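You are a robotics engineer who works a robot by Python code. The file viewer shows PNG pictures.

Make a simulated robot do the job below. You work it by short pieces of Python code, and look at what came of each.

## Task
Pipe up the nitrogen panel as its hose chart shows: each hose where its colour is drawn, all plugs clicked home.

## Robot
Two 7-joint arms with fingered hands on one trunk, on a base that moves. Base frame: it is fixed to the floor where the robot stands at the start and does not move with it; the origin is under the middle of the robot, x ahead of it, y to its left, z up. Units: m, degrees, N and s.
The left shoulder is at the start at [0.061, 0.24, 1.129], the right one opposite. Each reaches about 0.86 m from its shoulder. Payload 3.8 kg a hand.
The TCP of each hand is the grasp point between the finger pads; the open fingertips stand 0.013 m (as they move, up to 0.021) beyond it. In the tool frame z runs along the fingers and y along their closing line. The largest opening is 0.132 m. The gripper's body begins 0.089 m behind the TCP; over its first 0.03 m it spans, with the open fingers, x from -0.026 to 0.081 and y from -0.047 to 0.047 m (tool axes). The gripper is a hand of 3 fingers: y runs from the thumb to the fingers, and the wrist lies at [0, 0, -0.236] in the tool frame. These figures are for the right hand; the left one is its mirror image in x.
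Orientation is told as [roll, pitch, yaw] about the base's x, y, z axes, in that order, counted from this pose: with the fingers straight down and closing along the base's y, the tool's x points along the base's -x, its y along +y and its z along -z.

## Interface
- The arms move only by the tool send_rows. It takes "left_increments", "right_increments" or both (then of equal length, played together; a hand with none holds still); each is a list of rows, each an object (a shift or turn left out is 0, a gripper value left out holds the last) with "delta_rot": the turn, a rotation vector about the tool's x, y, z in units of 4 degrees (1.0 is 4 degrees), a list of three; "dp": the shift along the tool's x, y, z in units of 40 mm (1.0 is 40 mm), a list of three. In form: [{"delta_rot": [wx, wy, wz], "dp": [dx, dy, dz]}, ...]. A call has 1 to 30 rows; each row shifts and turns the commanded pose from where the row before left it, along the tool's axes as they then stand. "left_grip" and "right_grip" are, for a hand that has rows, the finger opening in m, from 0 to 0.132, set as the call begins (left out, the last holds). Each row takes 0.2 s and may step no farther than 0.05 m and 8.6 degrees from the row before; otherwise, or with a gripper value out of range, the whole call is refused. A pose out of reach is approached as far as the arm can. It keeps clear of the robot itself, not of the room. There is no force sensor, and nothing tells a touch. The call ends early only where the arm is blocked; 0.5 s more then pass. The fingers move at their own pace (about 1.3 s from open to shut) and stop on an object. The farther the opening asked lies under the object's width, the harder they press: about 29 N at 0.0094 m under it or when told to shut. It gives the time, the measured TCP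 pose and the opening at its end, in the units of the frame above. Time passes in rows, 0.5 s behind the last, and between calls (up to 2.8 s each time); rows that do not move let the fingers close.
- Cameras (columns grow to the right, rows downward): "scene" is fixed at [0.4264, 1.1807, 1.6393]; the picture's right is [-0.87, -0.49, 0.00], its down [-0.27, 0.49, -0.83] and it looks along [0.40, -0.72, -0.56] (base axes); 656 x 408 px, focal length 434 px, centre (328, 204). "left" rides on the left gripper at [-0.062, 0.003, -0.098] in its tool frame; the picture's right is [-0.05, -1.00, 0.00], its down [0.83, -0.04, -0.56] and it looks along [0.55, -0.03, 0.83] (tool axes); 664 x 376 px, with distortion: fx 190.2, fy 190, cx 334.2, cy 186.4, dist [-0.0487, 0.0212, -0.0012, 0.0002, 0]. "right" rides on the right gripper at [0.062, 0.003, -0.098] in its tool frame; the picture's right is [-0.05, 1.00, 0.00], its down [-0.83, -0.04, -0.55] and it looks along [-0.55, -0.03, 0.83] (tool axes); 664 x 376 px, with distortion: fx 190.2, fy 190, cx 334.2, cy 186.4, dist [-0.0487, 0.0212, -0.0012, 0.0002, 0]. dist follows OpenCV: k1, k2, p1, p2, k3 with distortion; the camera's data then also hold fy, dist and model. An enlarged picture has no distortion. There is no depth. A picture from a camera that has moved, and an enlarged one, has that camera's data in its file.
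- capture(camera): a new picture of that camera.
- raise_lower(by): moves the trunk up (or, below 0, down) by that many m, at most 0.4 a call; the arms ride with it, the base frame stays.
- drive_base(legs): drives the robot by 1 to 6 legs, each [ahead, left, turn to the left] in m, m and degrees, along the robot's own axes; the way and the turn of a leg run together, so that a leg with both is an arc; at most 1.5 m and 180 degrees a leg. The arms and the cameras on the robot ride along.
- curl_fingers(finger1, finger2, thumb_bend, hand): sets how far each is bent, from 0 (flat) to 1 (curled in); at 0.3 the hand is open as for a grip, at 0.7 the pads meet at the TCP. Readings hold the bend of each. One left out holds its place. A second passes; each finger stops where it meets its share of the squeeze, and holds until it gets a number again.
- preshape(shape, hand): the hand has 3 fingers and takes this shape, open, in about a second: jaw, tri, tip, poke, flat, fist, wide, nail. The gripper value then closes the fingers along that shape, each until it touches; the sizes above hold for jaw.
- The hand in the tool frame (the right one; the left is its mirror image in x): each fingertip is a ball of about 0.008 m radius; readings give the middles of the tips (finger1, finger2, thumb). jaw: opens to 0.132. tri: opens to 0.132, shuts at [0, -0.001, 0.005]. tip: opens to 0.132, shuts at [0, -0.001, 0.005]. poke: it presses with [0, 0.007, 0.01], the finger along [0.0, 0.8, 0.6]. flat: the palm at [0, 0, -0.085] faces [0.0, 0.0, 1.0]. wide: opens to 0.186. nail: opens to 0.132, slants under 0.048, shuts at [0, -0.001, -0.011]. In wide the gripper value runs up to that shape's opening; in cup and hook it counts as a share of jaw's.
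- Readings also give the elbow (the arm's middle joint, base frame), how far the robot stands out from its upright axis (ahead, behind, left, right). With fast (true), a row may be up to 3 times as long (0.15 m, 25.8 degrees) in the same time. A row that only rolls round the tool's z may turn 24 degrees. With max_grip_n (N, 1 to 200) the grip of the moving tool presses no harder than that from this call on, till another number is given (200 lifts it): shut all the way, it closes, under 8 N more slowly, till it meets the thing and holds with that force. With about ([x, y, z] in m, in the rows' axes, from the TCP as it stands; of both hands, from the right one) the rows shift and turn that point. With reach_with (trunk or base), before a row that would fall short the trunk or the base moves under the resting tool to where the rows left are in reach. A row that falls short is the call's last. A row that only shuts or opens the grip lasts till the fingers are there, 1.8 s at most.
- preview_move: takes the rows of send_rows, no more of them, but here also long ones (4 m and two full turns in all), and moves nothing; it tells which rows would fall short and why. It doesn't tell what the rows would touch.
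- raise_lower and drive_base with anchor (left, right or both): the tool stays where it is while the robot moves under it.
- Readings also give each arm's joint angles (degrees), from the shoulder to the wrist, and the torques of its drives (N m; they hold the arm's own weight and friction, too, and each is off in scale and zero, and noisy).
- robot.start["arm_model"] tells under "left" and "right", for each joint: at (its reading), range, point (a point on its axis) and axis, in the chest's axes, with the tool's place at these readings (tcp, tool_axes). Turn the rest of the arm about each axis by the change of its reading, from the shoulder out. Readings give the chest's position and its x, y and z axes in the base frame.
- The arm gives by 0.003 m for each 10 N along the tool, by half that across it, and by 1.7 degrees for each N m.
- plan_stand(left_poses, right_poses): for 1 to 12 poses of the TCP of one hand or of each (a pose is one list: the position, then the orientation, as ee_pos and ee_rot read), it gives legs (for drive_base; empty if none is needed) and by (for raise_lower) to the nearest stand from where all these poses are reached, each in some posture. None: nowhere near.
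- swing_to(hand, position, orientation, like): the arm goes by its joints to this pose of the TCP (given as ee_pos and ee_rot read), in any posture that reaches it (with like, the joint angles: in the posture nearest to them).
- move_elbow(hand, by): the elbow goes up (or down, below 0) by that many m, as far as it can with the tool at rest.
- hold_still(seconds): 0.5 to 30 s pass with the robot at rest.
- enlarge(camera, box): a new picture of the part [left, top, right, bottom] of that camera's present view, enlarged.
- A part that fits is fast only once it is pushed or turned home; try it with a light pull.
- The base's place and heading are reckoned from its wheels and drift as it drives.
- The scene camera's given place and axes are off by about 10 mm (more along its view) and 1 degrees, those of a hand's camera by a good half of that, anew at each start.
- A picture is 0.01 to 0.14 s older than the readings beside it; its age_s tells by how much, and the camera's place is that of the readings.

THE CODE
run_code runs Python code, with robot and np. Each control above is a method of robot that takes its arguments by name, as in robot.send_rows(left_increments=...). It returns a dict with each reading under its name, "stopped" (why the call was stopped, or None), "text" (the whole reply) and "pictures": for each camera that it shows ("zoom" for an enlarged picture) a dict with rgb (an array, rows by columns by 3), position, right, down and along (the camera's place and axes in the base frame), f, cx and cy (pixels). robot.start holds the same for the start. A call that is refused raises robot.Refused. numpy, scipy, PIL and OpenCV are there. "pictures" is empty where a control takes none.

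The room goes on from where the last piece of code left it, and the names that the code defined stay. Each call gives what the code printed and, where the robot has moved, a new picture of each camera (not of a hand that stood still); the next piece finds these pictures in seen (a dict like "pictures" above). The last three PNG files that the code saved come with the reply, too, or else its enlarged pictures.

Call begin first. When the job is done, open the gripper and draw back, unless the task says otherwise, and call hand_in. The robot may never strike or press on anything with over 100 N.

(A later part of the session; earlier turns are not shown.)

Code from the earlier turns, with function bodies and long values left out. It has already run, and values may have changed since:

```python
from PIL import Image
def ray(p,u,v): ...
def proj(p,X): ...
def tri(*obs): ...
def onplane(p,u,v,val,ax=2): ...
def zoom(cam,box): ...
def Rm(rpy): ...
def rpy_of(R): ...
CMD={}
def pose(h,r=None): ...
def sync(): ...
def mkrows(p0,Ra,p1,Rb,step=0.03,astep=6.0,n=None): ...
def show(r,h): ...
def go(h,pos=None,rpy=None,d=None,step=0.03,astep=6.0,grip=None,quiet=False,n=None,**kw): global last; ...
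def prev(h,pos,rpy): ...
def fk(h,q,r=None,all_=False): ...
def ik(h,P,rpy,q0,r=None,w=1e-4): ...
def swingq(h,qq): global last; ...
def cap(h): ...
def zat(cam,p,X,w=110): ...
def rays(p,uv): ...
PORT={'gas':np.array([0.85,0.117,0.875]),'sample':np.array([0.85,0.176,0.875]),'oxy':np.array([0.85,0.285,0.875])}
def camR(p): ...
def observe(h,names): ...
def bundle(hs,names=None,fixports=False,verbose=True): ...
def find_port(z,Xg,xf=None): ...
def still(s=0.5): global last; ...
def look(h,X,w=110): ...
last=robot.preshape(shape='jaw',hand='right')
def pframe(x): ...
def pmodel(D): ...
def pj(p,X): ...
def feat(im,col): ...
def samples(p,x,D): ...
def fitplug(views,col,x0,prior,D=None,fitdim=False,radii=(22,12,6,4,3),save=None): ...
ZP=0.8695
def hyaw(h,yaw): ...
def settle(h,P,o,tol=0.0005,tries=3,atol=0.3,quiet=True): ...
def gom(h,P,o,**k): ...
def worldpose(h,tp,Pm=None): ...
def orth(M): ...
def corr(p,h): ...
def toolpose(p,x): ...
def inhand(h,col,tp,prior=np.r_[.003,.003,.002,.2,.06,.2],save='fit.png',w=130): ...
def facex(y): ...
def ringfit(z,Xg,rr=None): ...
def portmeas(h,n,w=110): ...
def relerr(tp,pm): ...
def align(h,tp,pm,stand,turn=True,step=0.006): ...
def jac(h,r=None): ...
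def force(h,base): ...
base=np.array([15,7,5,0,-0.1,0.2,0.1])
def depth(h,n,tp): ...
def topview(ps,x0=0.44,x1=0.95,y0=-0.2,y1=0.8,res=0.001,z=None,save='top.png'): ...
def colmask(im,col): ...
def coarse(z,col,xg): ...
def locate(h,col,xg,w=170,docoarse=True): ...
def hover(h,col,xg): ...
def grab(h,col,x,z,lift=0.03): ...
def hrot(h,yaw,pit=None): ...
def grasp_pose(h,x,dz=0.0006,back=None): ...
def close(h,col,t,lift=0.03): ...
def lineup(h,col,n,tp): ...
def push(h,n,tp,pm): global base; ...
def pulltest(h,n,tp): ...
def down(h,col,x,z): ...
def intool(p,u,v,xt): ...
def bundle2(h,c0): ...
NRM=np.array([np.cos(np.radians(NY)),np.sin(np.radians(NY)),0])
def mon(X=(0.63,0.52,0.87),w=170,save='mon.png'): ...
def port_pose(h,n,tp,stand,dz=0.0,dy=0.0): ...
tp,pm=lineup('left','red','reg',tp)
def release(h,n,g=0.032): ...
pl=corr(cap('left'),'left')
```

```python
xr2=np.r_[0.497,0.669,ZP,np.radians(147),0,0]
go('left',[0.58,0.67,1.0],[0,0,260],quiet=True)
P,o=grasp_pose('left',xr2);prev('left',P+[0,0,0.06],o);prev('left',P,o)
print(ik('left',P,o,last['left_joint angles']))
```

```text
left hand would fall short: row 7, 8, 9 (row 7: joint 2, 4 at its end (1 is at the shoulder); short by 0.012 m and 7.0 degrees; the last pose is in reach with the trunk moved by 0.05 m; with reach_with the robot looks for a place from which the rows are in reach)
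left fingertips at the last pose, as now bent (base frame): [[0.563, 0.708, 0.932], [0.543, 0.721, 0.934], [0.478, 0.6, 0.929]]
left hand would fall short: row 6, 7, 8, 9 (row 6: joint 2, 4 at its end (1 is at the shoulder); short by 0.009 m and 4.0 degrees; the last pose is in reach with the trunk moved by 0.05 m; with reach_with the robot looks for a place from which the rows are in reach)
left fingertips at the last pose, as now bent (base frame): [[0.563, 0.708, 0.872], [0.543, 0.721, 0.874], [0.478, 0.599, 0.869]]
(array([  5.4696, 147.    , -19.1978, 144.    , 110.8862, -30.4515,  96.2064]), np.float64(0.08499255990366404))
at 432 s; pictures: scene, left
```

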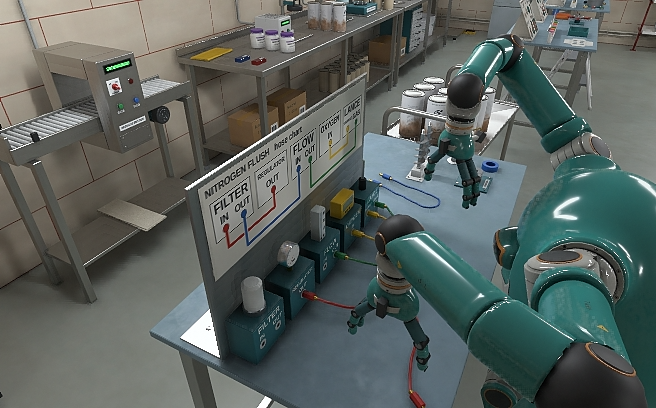

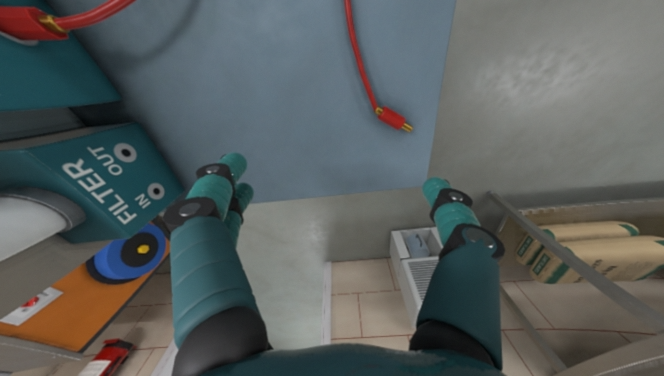

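```python
last=robot.raise_lower(by=0.05);print(last['text']);sync()
prev('left',P+[0,0,0.06],o);prev('left',P,o)
print(ik('left',P,o,last['left_joint angles']))
```

```text
time: 433.0
left_ee_pos: [0.5822, 0.6701, 1.0496]
left_ee_rot: [-0.2, -0.1, -99.9]
left_finger_gap: 0.1205
left_shape: jaw
left_bend: [0.33, 0.34, 0.34]
left_fingertips: [[-0.0126, 0.0684, 0.0054], [0.0119, 0.0686, 0.0056], [0.0006, -0.0689, 0.0037]]
left_joint angles: [59.2, 108.3, -39.3, 127.7, 111.1, -88.0, 30.6]
left_joint torques: [5.91, 9.3, 3.82, -0.4, -0.08, -0.03, 0.01]
left_elbow: [0.3368, 0.8433, 1.288]
right_ee_pos: [0.603, 0.259, 1.1493]
right_ee_rot: [0.3, -0.1, 59.8]
right_finger_gap: 0.1193
right_shape: jaw
right_bend: [0.34, 0.34, 0.34]
right_fingertips: [[0.0115, 0.0676, 0.0052], [-0.0117, 0.0681, 0.0053], [0.0002, -0.0689, 0.0043]]
right_joint angles: [105.8, 43.9, -52.6, 111.4, 112.8, -106.9, -53.2]
right_joint torques: [13.37, 6.36, 3.63, -0.12, 0.03, -0.01, 0.19]
right_elbow: [0.6064, -0.0282, 1.2862]
trunk travel left (down, up): [-0.476, 0.005]
robot x, y, heading: [0.2781, 0.2964, 0.2]
stands out: [0.404, 0.28, 0.621, 0.39]
chest position: [0.265, 0.2977, 1.1799]
chest axes: [[0.9892, 0.0041, -0.1468], [-0.0042, 1.0, 0.0], [0.1468, 0.0006, 0.9892]]
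every row is in reach
left fingertips at the last pose, as now bent (base frame): [[0.561, 0.708, 0.932], [0.541, 0.721, 0.934], [0.477, 0.599, 0.929]]
every row is in reach
left fingertips at the last pose, as now bent (base frame): [[0.561, 0.708, 0.872], [0.541, 0.721, 0.874], [0.476, 0.6, 0.869]]
(array([ 36.7485, 102.93  , -51.4138, 143.1962,  76.96  , -67.9793, 114.8896]), np.float64(0.0001223574663617548))
at 433 s; pictures: scene, right, left
```

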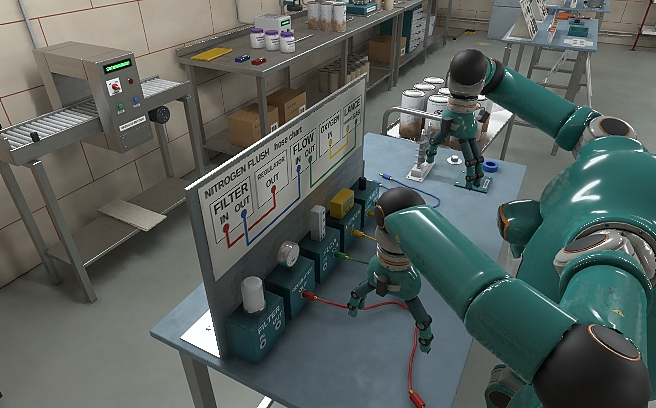

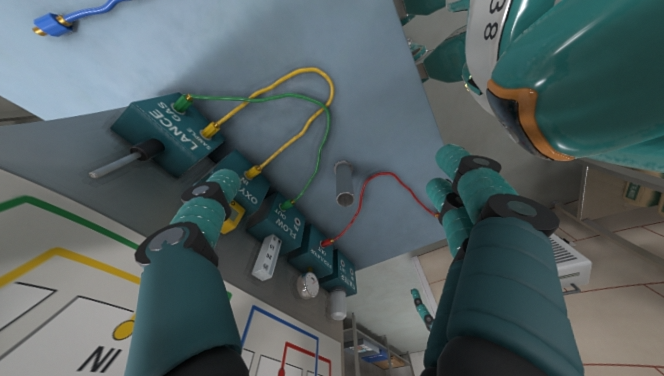

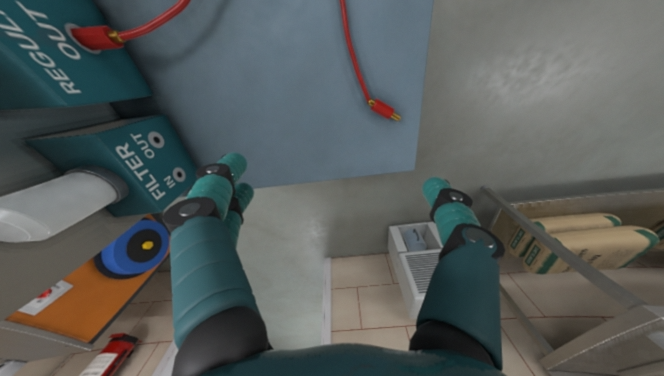

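```python
xr2,zr2=hover('left','red',xr2);print(last['left_elbow'])
```

```text
fit red front [0.5008 0.6723 0.8693] ypr [146.1  -0.2   7.9] sd [0.28 0.21 0.39] [0.4 0.8 2.5] n 101 med px 0.33 {}
fit red front [0.5018 0.6723 0.8693] ypr [146.    0.1   9.2] sd [0.31 0.22 0.39] [0.2 0.7 1.8] n 122 med px 0.39 {}
left t 438.0 pos [0.5195, 0.6588, 0.8972] rot [2.5, 2.0, -33.9] gap 0.0343 stopped None
   q [11.2, 100.5, -17.2, 142.2, 82.6, -75.3, 111.0]
[0.3326, 0.8575, 1.2262]
at 438 s; pictures: scene, left, fit.png
```

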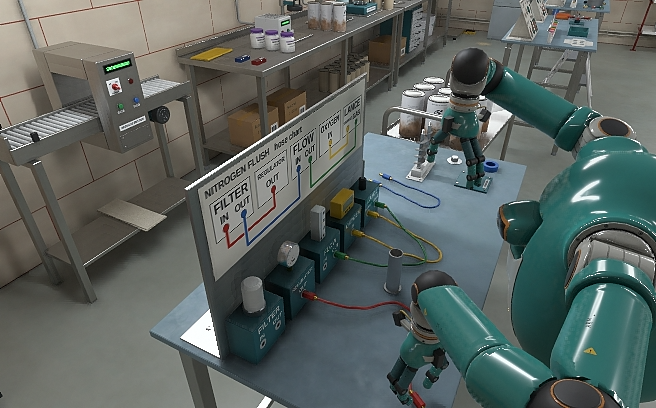

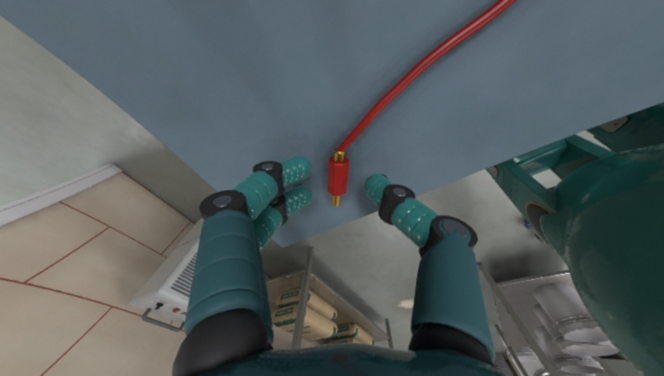

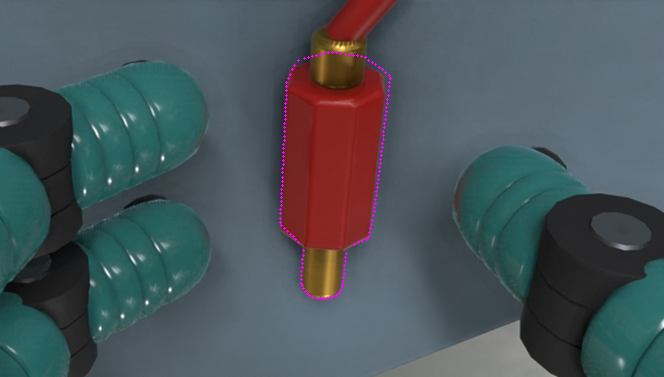

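```python
t=down('left','red',xr2,zr2)
if t is not None: tp=close('left','red',t)
```

```text
fit red front [0.5016 0.6719 0.8693] ypr [146.1   0.3   9.7] sd [0.35 0.25 0.38] [0.2 0.7 1.7] n 123 med px 0.39 {}
last step mm [-0.3 -0.6 -3.7]
   [-1.2  0.1  1.4] Fz 0.2
   [-1.1  0.1  1.3] Fz -4.8
fit red front [0.5018 0.6703 0.8693] ypr [146.    0.3   9.8] sd [0.35 0.25 0.38] [0.2 0.6 1.7] n 124 med px 0.38 {}
before closing, in tool [21.3 -0.2  6.7]
0.0096 [[-0.0124, 0.0144, 0.0049], [0.0123, 0.014, 0.0049], [-0.0007, -0.0121, 0.0042]]
gap 0.0097 [[-0.0117, 0.0118, 0.0054], [0.0123, 0.014, 0.0049], [-0.0007, -0.0121, 0.0042]]
fit red front [0.4993 0.6716 0.8961] ypr [150.2   0.7   1.2] sd [0.4  0.26 0.52] [0.2 0.7 1.3] n 103 med px 0.28 {}
   in tool mm [24.  -0.1  8.2] axis [ 0.996 -0.082  0.02 ]  cam-tool vs reading [ 0.5  0.4 -1. ] vs cmd [-1.2 -1.2  0.1]
at 445 s; pictures: scene, left, fit.png
```

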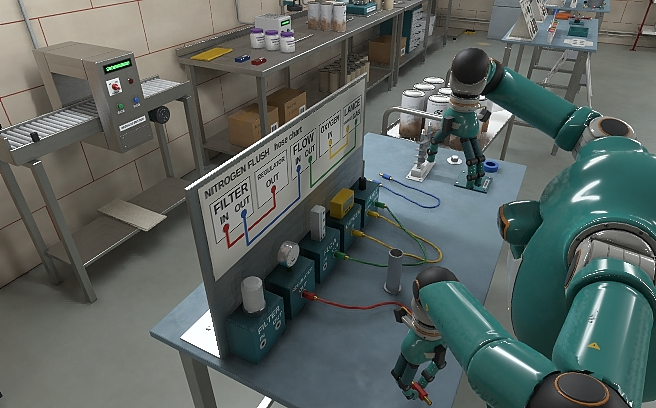

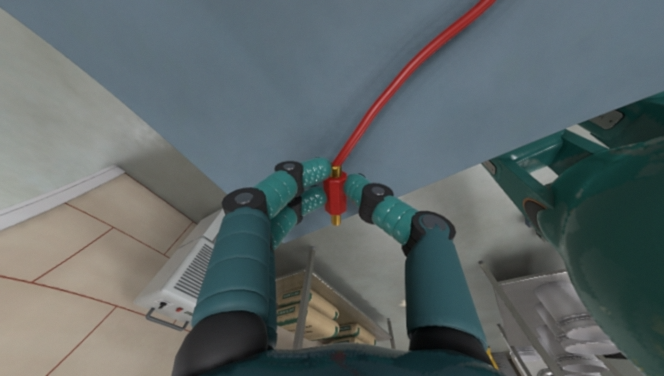

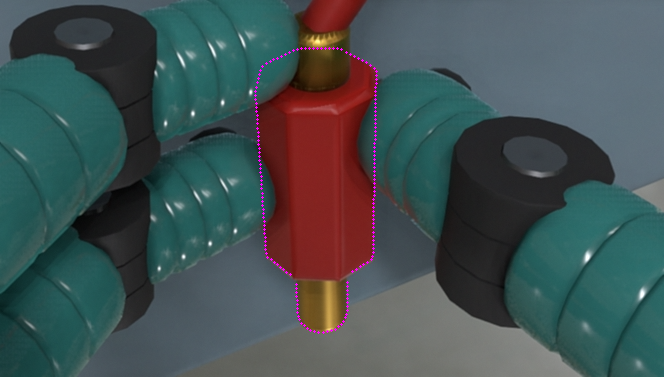

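```python
go('left',[0.55,0.81,0.915],hrot('left',110),step=0.015,astep=4,quiet=True)
go('left',[0.68,0.85,0.92],hrot('left',55),step=0.015,astep=4,quiet=True);mon(save='m0.png')
LEAN=10
P,o=port_pose('left','filin',tp,0.03,0.01,0.01)
go('left',P,o,step=0.012,astep=4);mon(save='m1.png')
tp,pm=lineup('left','red','filin',tp)
```

```text
left t 453.7 pos [0.7578, 0.7268, 0.9172] rot [12.5, 2.3, 176.0] gap 0.0096 stopped None
   err mm [-0.8173 -0.8522  0.2009] deg [-0.011  -0.1728 -0.3544] q [48.5, 72.9, -29.8, 81.0, 90.5, -91.5, -80.1]
fit red front [0.7896 0.7131 0.9017] ypr [ 0.3  0.7 -9.2] sd [0.41 0.1  0.37] [0.2 0.6 1.3] n 97 med px 0.38 {}
   in tool mm [24.9 -0.1  8.1] axis [ 0.997 -0.081  0.012]  cam-tool vs reading [-0.1 -1.4 -0.3] vs cmd [-2.2 -1.1  1.5]
port filin [0.8297 0.7146 0.9005] range est mm [0.  1.2 2.1] n 120 res 0.031
   tip rel. port mm [-24.   -1.1   1.3] yaw,pitch [-0.3  0.7]
left t 456.0 pos [0.7799, 0.7173, 0.9087] rot [12.5, 1.6, 176.6] gap 0.0096 stopped None
   err mm [-0.9371 -1.4318  2.529 ] deg [ 0.0414 -0.1911 -0.0923] q [52.7, 68.3, -32.3, 75.2, 87.7, -92.4, -80.6]
port filin [0.8296 0.7153 0.9001] range est mm [0.  1.6 1.3] n 105 res 0.028
   tip rel. port mm [-9.3 -0.3  0. ] yaw,pitch [ 0.3 -0.1]
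left t 457.2 pos [0.7854, 0.7178, 0.9062] rot [12.4, 1.6, 176.6] gap 0.0096 stopped None
   err mm [-1.7013 -1.2788  0.0732] deg [ 0.1412 -0.1969 -0.0897] q [53.9, 67.3, -32.8, 73.4, 87.1, -92.6, -81.3]
port filin [0.8299 0.7152 0.9005] range est mm [0.  2.  2.3] n 105 res 0.032
   tip rel. port mm [-3.1 -0.8 -0.5] yaw,pitch [ 0.2 -0.1]
at 458 s; pictures: scene, left, m0.png, m1.png, fit.png
```

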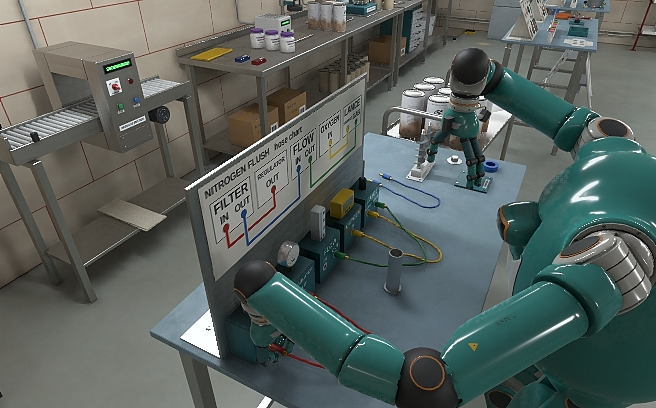

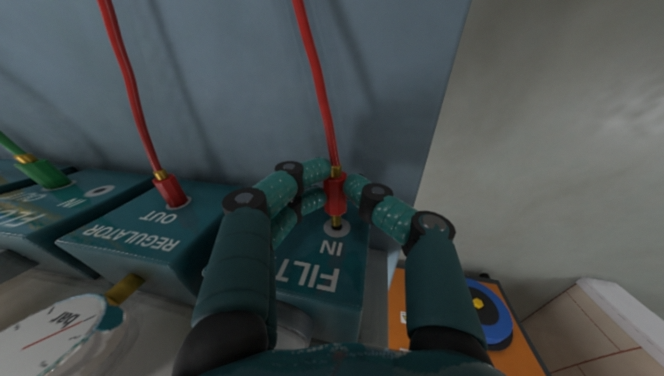

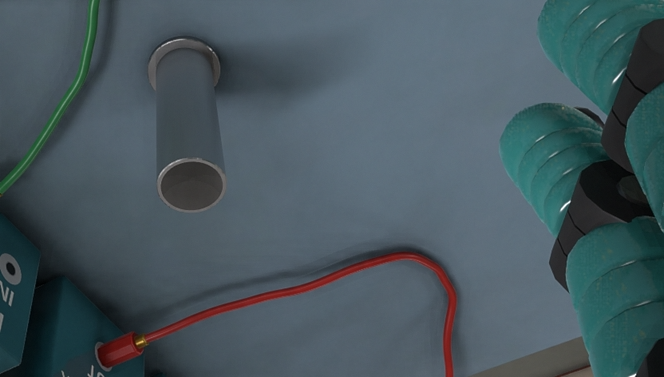

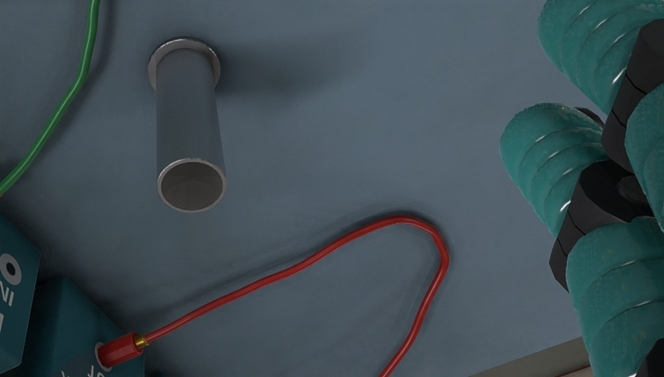

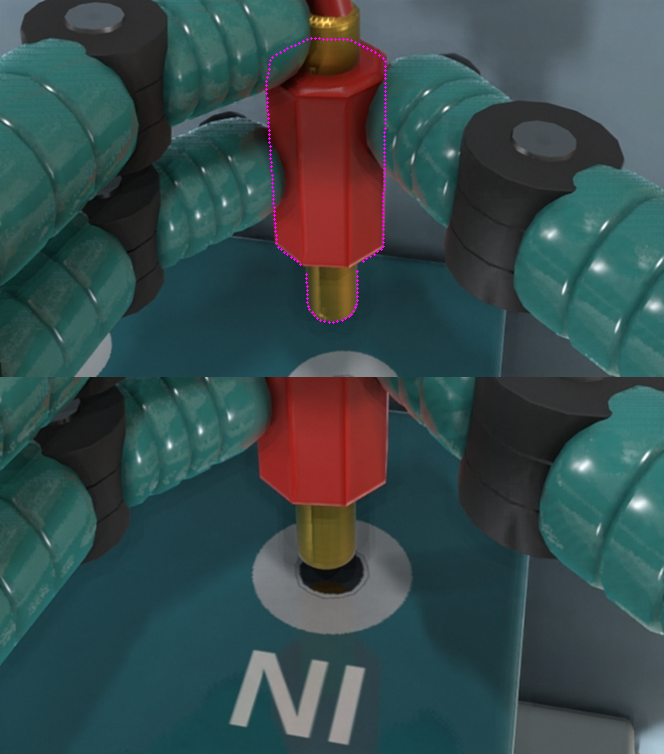

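```python
ok=push('left','filin',tp,pm)
```

```text
tip rel. port mm [-3.1 -0.8 -0.5] yaw,pitch [ 0.2 -0.1]
  cmd depth 1.9 x 0.7904 gap 14.8 F [-0.3  0.2]
  cmd depth 4.9 x 0.7933 gap 12.0 F [ 0.7 -0. ]
  cmd depth 7.9 x 0.795 gap 9.5 F [ 3.8 -0.4]
  cmd depth 10.9 x 0.7979 gap 7.4 F [4. 0.]
  cmd depth 12.4 x 0.8004 gap 6.1 F [3.5 0.1]
  cmd depth 13.9 x 0.7996 gap 5.4 F [5.  0.2]
  cmd depth 15.4 x 0.8002 gap 4.2 F [ 7.2 -0.3]
  cmd depth 16.9 x 0.8028 gap 3.9 F [ 9.9 -0.1]
  cmd depth 18.4 x 0.8032 gap 3.2 F [11.5 -0.2]
  cmd depth 19.9 x 0.8038 gap 2.2 F [15.5 -0.5]
  cmd depth 21.4 x 0.8066 gap -0.9 F [11.4 -0. ]
  cmd depth 22.9 x 0.8071 gap -1.3 F [11.1  0.4]
  cmd depth 24.4 x 0.807 gap -1.5 F [14.9  0.3]
  cmd depth 25.9 x 0.8073 gap -1.7 F [20.7 -0. ]
at 465 s; pictures: scene, left, 1045_zoom.png, 1048_zoom.png, 1051_zoom.png
```

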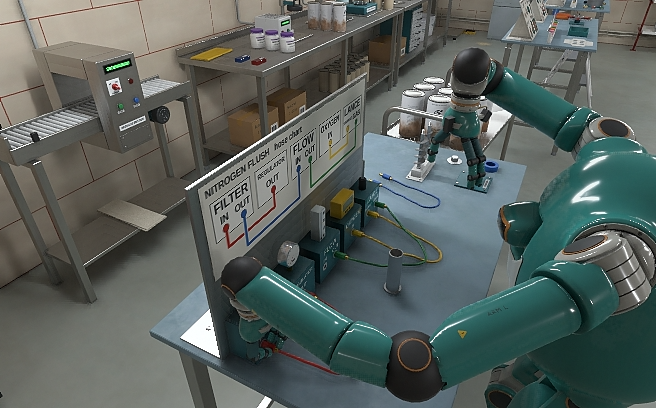

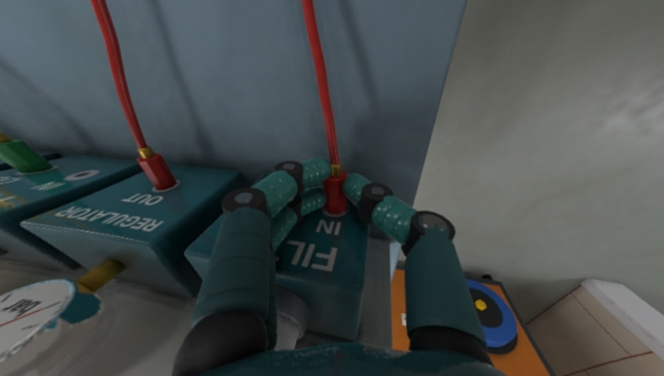

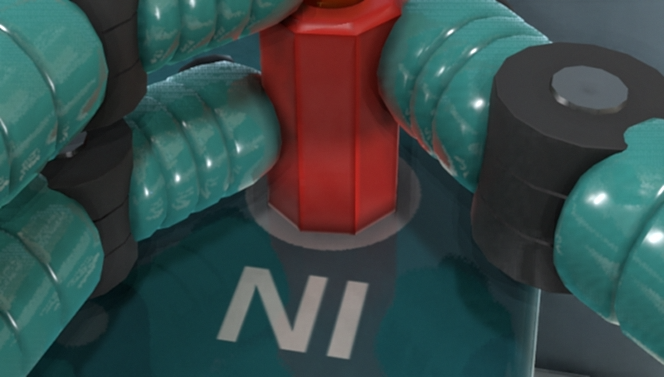

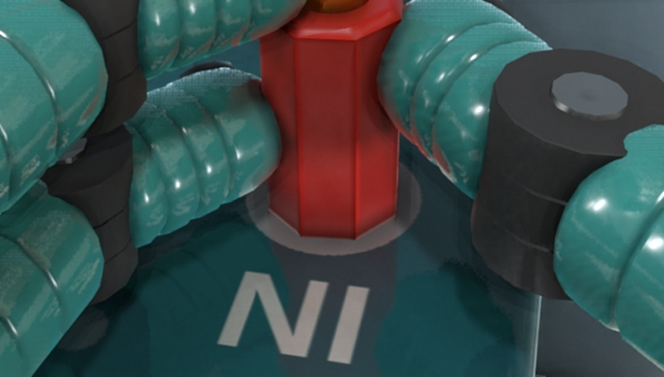

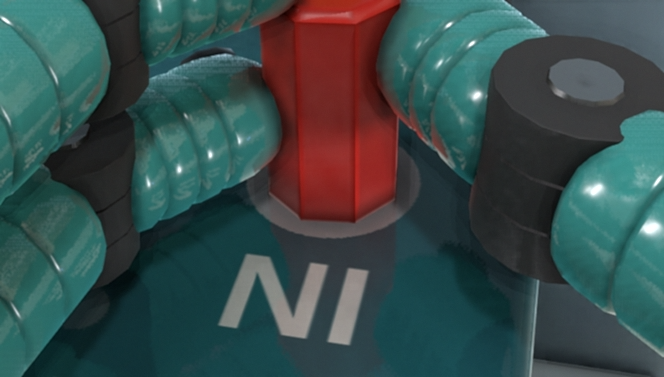

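```python
pulltest('left','filin',tp);z_=release('left','filin')
go('left',[0.74,0.70,1.0],[0,0,180],quiet=True)
go('left',[0.60,0.60,1.08],[0,-10,180],grip=0.12,quiet=True);still(0.8)
pl=corr(cap('left'),'left');topview(pl,y1=0.9,y0=0.25,x0=0.40)
```

```text
pull [-5.6 -0.4] x 0.8067 gap -1.1
rest [ 3.7 -0.3] x 0.8072
open 0.0321 [-0.1 -0.1]
at 476 s; pictures: scene, left, rel.png, top.png
```

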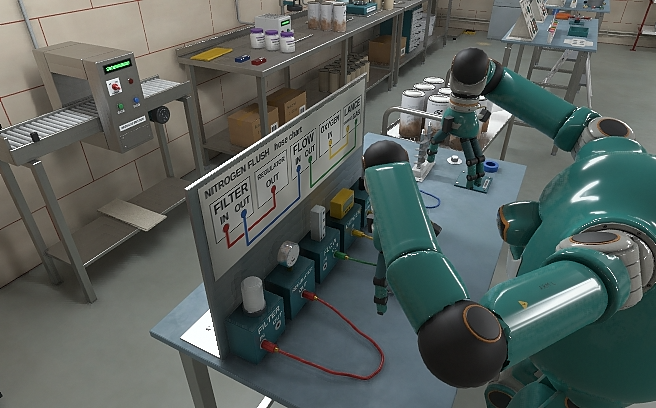

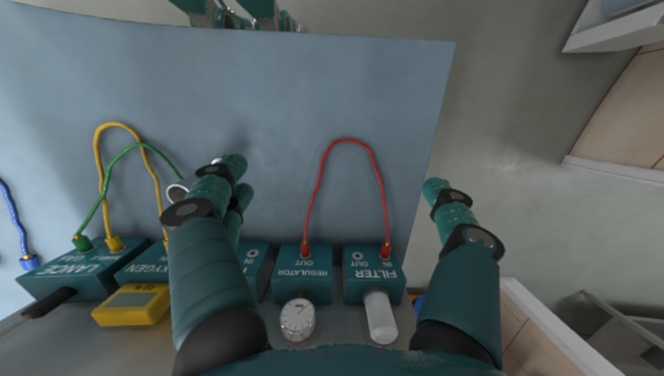

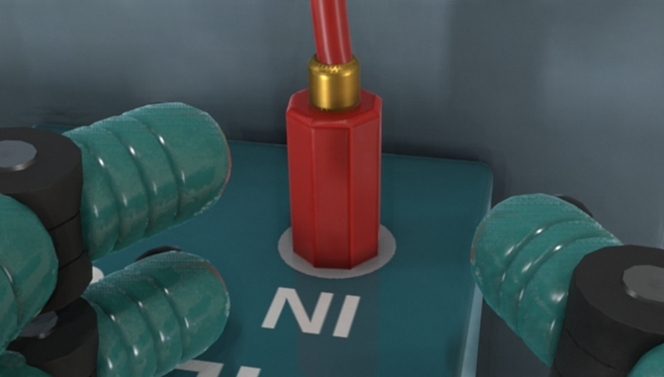

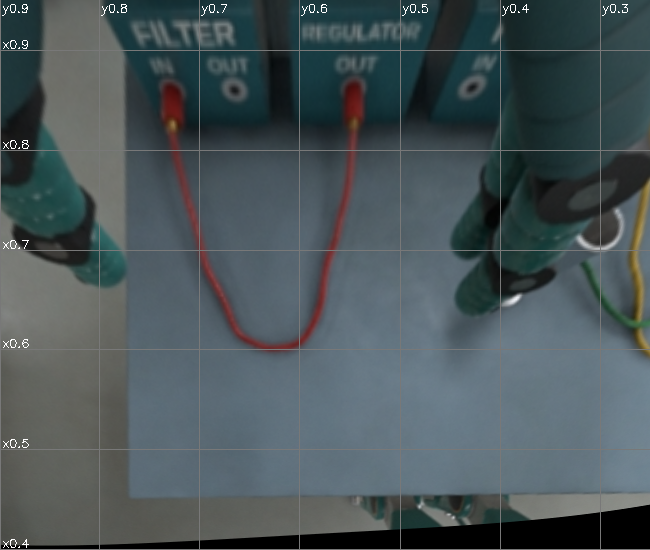

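```python
go('left',[0.52,0.82,1.17],[0,0,110],quiet=True)
go('right',[0.66,0.04,1.12],[0,0,0],quiet=True)
last=robot.raise_lower(by=-0.05);sync();print(last['stopped'],last['chest position'],last['right_ee_pos'],last['left_ee_pos'])
ps=robot.capture(camera='scene')['pictures']['scene'];print('head front',onplane(ps,493,245,0.30,1))
xb=np.r_[0.912,-0.051,ZP,np.radians(-13),0,0]
go('right',[0.80,-0.03,1.02],[0,0,-10],grip=0.036,quiet=True)
P,o=grasp_pose('right',xb);prev('right',P,o)
xb,zb=hover('right','blue',xb)
```

```text
None [0.299, 0.2986, 1.1281] [0.6586, 0.0392, 1.0717] [0.5191, 0.8182, 1.1233]
head front [0.4721 0.3    0.9867]
every row is in reach
right fingertips at the last pose, as now bent (base frame): [[0.885, -0.017, 0.869], [0.908, -0.022, 0.869], [0.884, -0.076, 0.867]]
fit blue front [ 0.9008 -0.1083  0.8694] ypr [-13.6   0.1  -7.5] sd [0.27 0.22 0.39] [0.5 0.8 2.3] n 85 med px 0.16 {}
fit blue front [ 0.9006 -0.1087  0.8692] ypr [-13.3  -0.6  -0.7] sd [0.21 0.09 0.27] [0.2 0.5 1.4] n 145 med px 0.25 {}
right t 487.9 pos [0.8798, -0.103, 0.8968] rot [2.5, -1.9, -13.6] gap 0.0367 stopped None
   q [86.3, 69.4, -58.0, 66.1, 88.6, -89.2, -60.3]
at 488 s; pictures: scene, right, left, fit.png
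```

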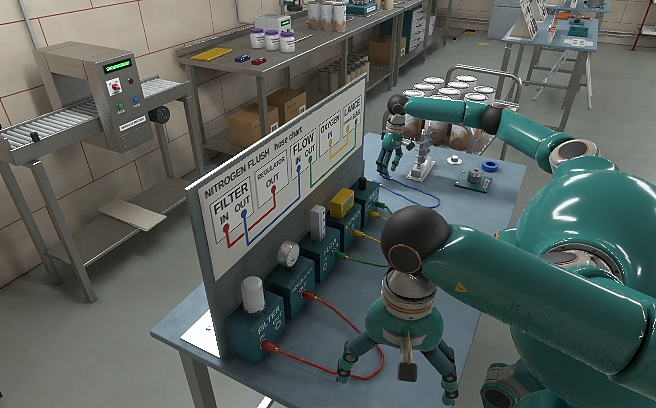

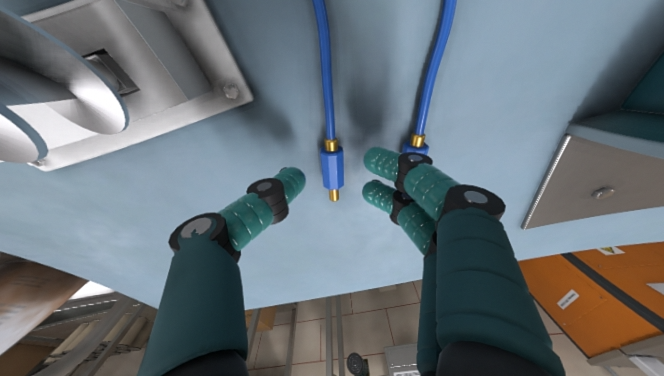

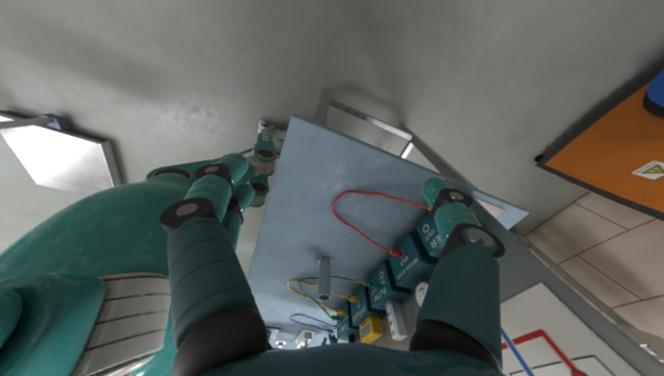

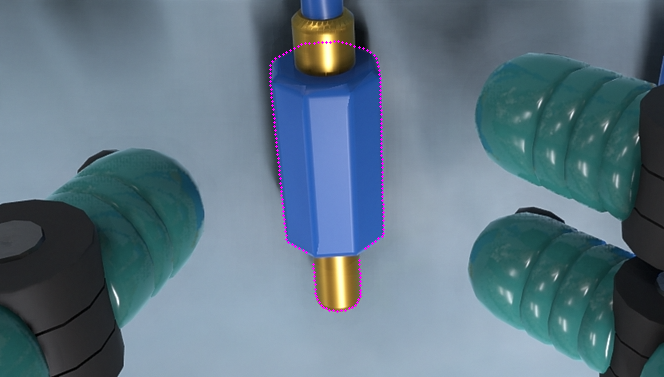

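```python
go('right',d=[0,0,0.025],quiet=True)
xb=np.r_[0.913,-0.049,ZP,np.radians(-13),0,0];P,o=grasp_pose('right',xb)
go('right',P+[0,0,0.045],o,quiet=True,step=0.015);still(0.5)
xb,zb=locate('right','blue',xb,150,False);P,o=grasp_pose('right',xb)
gom('right',P+[0,0,0.024],o,quiet=True,step=0.012);still(0.5)
xb,zb=locate('right','blue',xb,140,False);show(last,'right')
```

```text
fit blue front [ 0.9131 -0.0501  0.8691] ypr [-13.4  -0.4  -0.3] sd [0.23 0.13 0.33] [0.3 0.6 2.2] n 122 med px 0.35 {}
fit blue front [ 0.9137 -0.0507  0.869 ] ypr [-13.4  -0.5  -0.6] sd [0.22 0.09 0.28] [0.2 0.5 1.5] n 143 med px 0.29 {}
right t 491.8 pos [0.8911, -0.0451, 0.898] rot [2.4, -2.0, -13.1] gap 0.0367 stopped None
at 492 s; pictures: scene, right, fit.png
```

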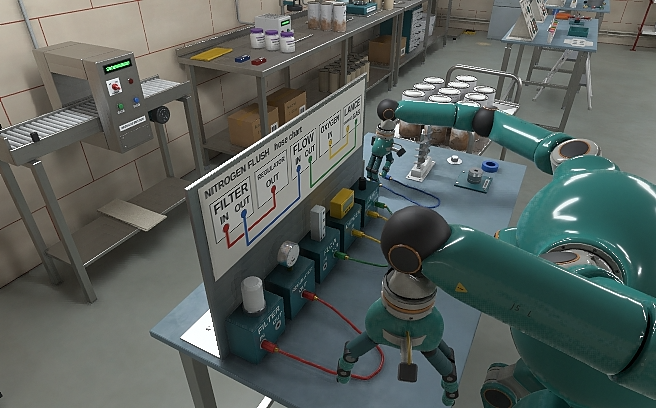

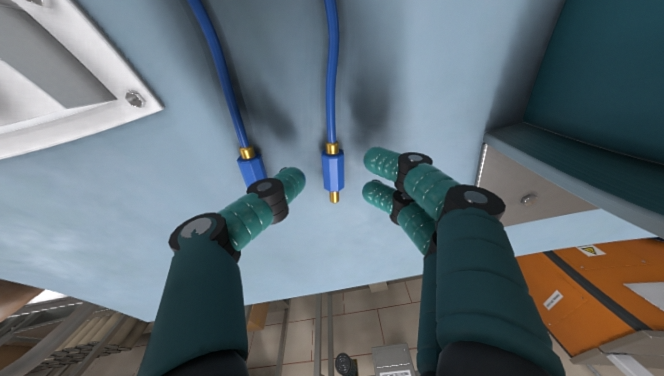

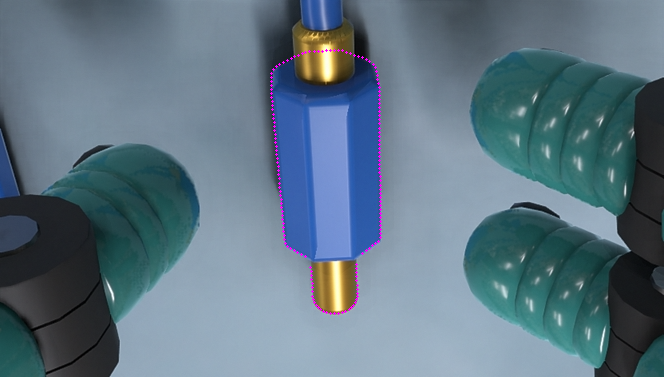

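```python
t=down('right','blue',xb,zb)
if t is not None: tp=close('right','blue',t)
```

```text
fit blue front [ 0.9131 -0.0501  0.8686] ypr [-13.4  -0.4  -1. ] sd [0.2  0.08 0.23] [0.2 0.4 1.3] n 156 med px 0.38 {}
last step mm [-0.7 -0.  -2.1]
   [ 1.1 -1.3  1.2] Fz 0.9
   [ 1.1 -0.2  0.6] Fz -0.2
   [ 1.1 -0.2  0.6] Fz 0.6
   [ 1.1 -0.1  0.5] Fz -1.5
   [0.7 1.  0.8] Fz -4.7
fit blue front [ 0.9127 -0.05    0.8684] ypr [-13.4  -0.5  -1.2] sd [0.21 0.08 0.23] [0.2 0.4 1.3] n 153 med px 0.42 {}
before closing, in tool [-22.1  -0.5   6.8]
0.0115 [[0.0117, 0.0093, 0.005], [-0.0117, 0.0114, 0.0055], [0.0001, -0.0164, 0.0028]]
gap 0.0112 [[0.0117, 0.0093, 0.005], [-0.0122, 0.0106, 0.0057], [0.0002, -0.014, 0.003]]
fit blue front [ 0.9165 -0.0543  0.8972] ypr [-15.6   1.2  -2.5] sd [0.28 0.1  0.3 ] [0.2 0.5 1.2] n 113 med px 0.23 {}
   in tool mm [-23.9  -3.    6.8] axis [-0.999 -0.045  0.014]  cam-tool vs reading [0.3 0.3 1.1] vs cmd [ 0.8  0.4 -0.2]
at 500 s; pictures: scene, right, fit.png
```

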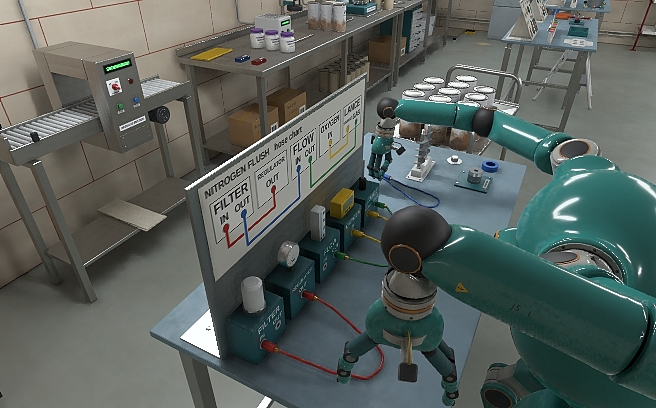

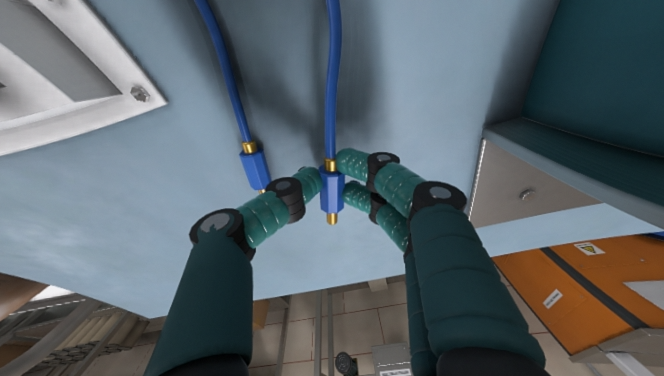

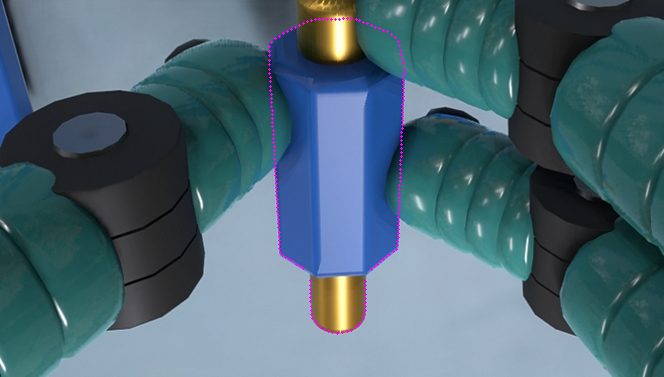

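```python
def sz(box,save):
    z=zoom('scene',box);Image.fromarray(z['rgb']).save(save);return z
go('right',[0.87,-0.025,1.04],[0,-15,-5],step=0.015,quiet=True);sz([320,60,520,240],'m0.png')
go('right',[0.81,-0.015,1.20],[0,-40,0],step=0.015,quiet=True);sz([320,20,540,240],'m1.png')
go('right',[0.76,-0.01,1.33],[0,-60,0],step=0.012);still(1);sz([300,0,560,240],'m2.png')
print(last['right_elbow'])
```

```text
right t 508.7 pos [0.7606, -0.0091, 1.3294] rot [-0.8, -59.8, 0.4] gap 0.0112 stopped None
   err mm [ 0.6  0.9 -0.6] deg [-0.4019  0.1986 -0.2921] q [114.9, 94.9, -34.5, 115.9, 83.3, -93.8, -40.5]
[0.4646, -0.2178, 1.2535]
at 510 s; pictures: scene, right, m0.png, m1.png, m2.png
```

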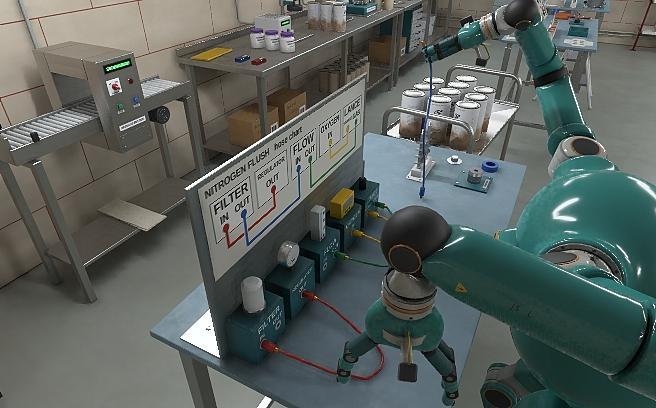

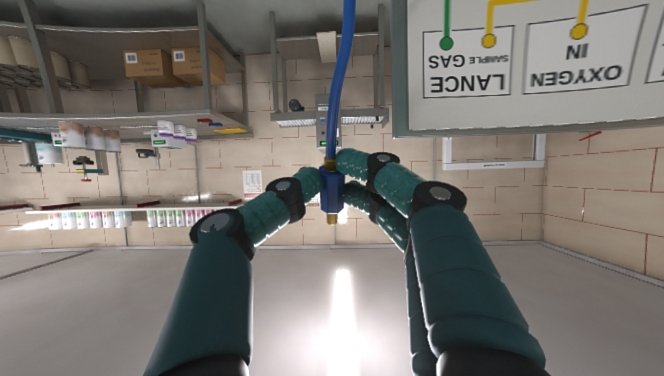

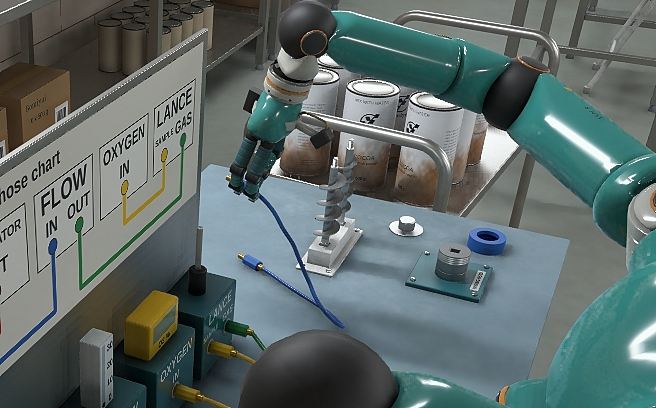

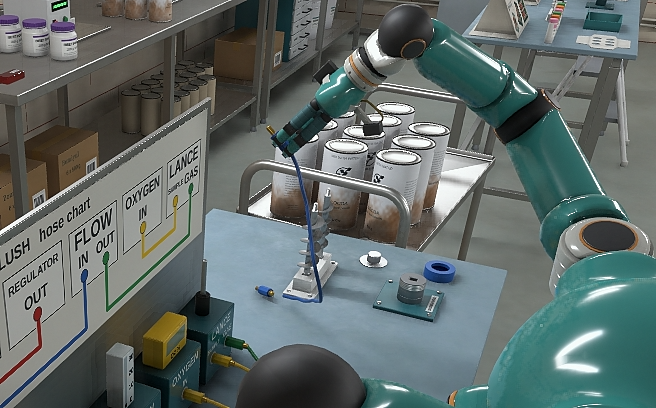

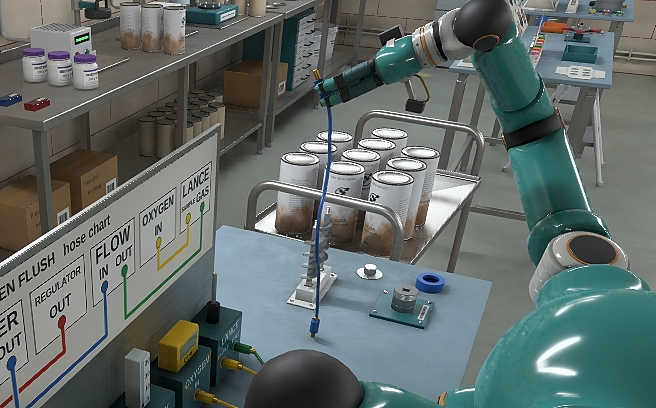

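```python
prev('right',[0.72,0.0,1.50],[0,-75,10])
go('right',[0.72,0.0,1.50],[0,-75,10],step=0.012);still(1.5)
zs_=sz([300,0,560,240],'m2.png');zl=look('left',[0.72,0.0,1.1],200)
print(last['right_elbow'])
prev('right',[0.64,0.33,1.50],[0,-75,45])
```

```text
every row is in reach
right fingertips at the last pose, as now bent (base frame): [[0.722, 0.011, 1.487], [0.727, 0.014, 1.51], [0.727, -0.012, 1.499]]
right t 513.3 pos [0.7225, 0.002, 1.4991] rot [-1.2, -74.9, 11.3] gap 0.0112 stopped None
   err mm [ 2.5  2.  -0.9] deg [-0.3247  0.0407  0.1412] q [134.3, 85.7, -30.8, 97.2, 81.1, -97.2, -56.7]
[0.4848, -0.1828, 1.2988]
every row is in reach
right fingertips at the last pose, as now bent (base frame): [[0.636, 0.339, 1.486], [0.639, 0.345, 1.509], [0.653, 0.323, 1.498]]
at 515 s; pictures: scene, right, m2.png
```

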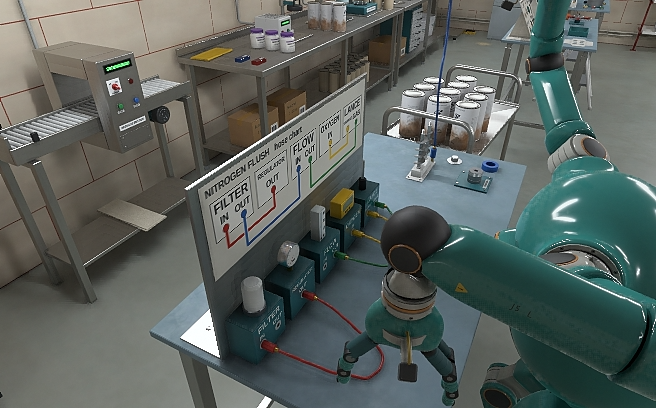

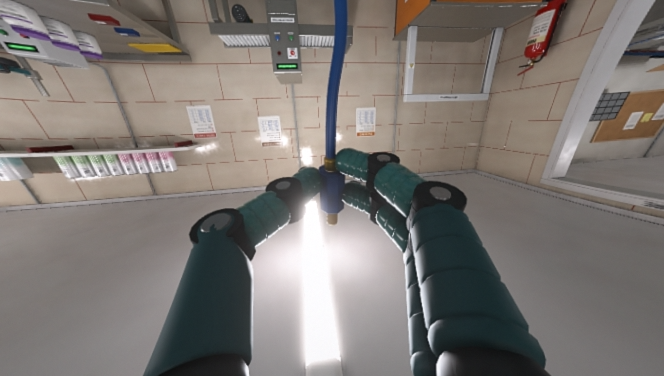

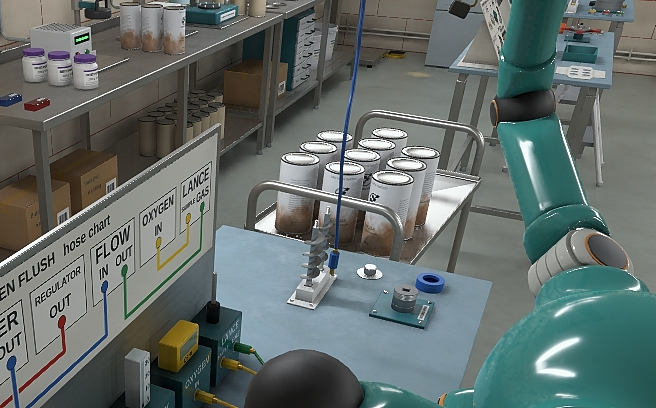

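```python
print('hanging tip',onplane(zs_,332,274,0.0,1))
go('right',[0.64,0.08,1.50],[0,-75,20],step=0.008,quiet=True)
go('left',[0.50,0.70,1.14],[0,0,115],quiet=True)
last=robot.drive_base(legs=[[0,0.18,0]]);sync();print(last['stopped'],last['robot x, y, heading'],last['right_ee_pos'],last['left_ee_pos'],last['right_finger_gap'])
still(2.0)
```

```text
hanging tip [0.718  0.     1.0032]
None [0.2727, 0.4833, 0.7] [0.6402, 0.2693, 1.5015] [0.4977, 0.8873, 1.1386] 0.0112
at 525 s; pictures: scene, right, left
```

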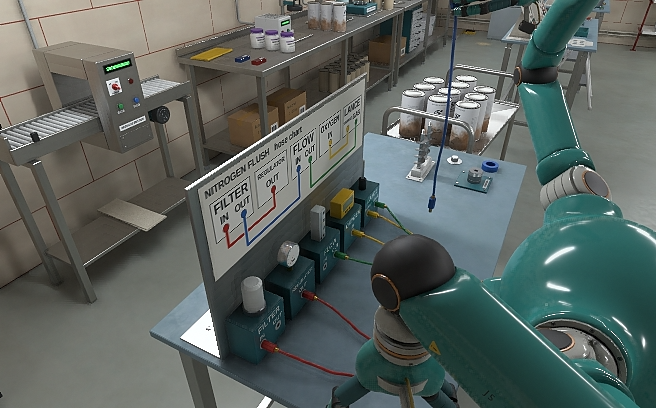

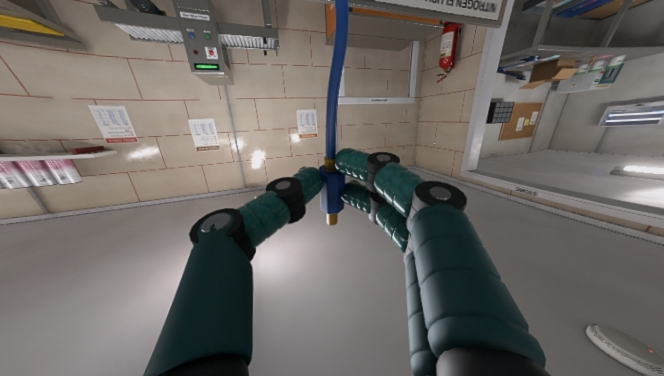

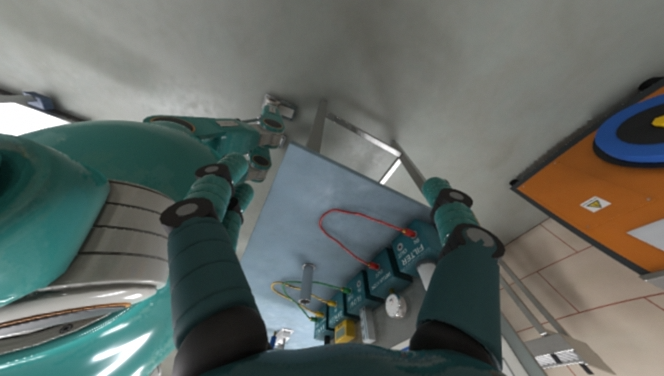

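```python
go('left',[0.56,0.90,1.10],[0,8,100],quiet=True)
prev('right',[0.59,0.485,1.50],[0,-75,45])
go('right',[0.59,0.485,1.50],[0,-75,45],step=0.008);still(2.0);print(last['right_elbow'])
def monl(X=(0.62,0.52,0.92),w=170,save='mon.png'):
    z=look('left',np.array(X),w);Image.fromarray(np.ascontiguousarray(z['rgb'][::-1,::-1])).save(save);return z
z_=monl(save='m0.png',w=200)
prev('right',[0.59,0.485,1.37],[0,-60,45])
```

```text
every row is in reach
right fingertips at the last pose, as now bent (base frame): [[0.584, 0.492, 1.485], [0.587, 0.497, 1.509], [0.602, 0.475, 1.498]]
right t 532.2 pos [0.588, 0.4834, 1.4988] rot [-0.3, -75.0, 45.4] gap 0.0112 stopped None
   err mm [-2.  -1.6 -1.2] deg [-0.0547 -0.0551  0.1102] q [146.2, 57.6, -29.4, 105.0, 89.4, -90.8, -36.4]
[0.5525, 0.1317, 1.3658]
every row is in reach
right fingertips at the last pose, as now bent (base frame): [[0.582, 0.489, 1.356], [0.589, 0.499, 1.376], [0.602, 0.475, 1.367]]
at 535 s; pictures: scene, right, left, m0.png
```

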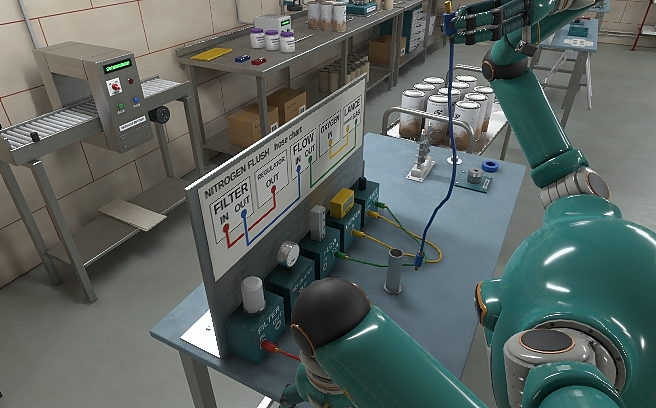

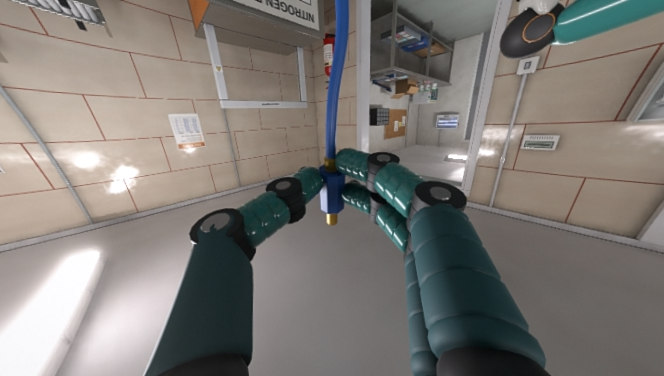

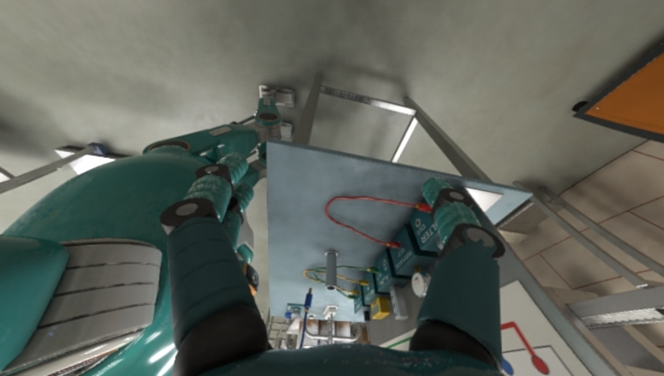

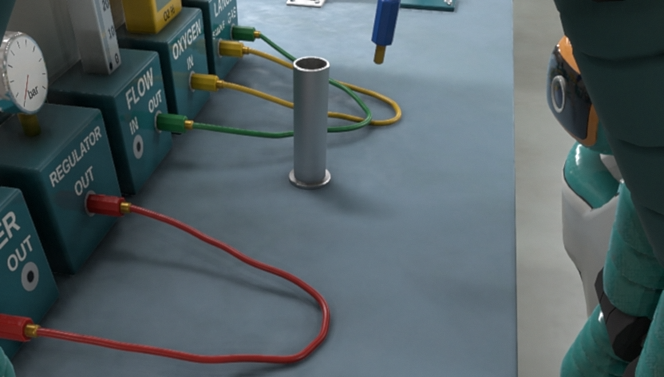

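```python
go('right',[0.585,0.48,1.345],[0,-60,45],step=0.008,quiet=True);still(0.5);z_=monl(save='m0.png',w=200)
go('right',[0.585,0.55,1.29],[0,-55,45],step=0.008,quiet=True);still(0.5);z_=monl(save='m1.png',w=200)
go('right',[0.61,0.62,1.19],[0,-42,45],step=0.008);still(0.5);z_=monl(save='m2.png',w=200);print(last['right_elbow'])
```

```text
right t 549.2 pos [0.6086, 0.6198, 1.189] rot [0.3, -42.4, 45.1] gap 0.0111 stopped None
   err mm [-1.4 -0.2 -1. ] deg [ 0.4401 -0.1253  0.3015] q [132.4, 35.1, -53.0, 118.6, 84.6, -87.6, -15.9]
[0.6313, 0.248, 1.3003]
at 550 s; pictures: scene, right, m0.png, m1.png, m2.png
```

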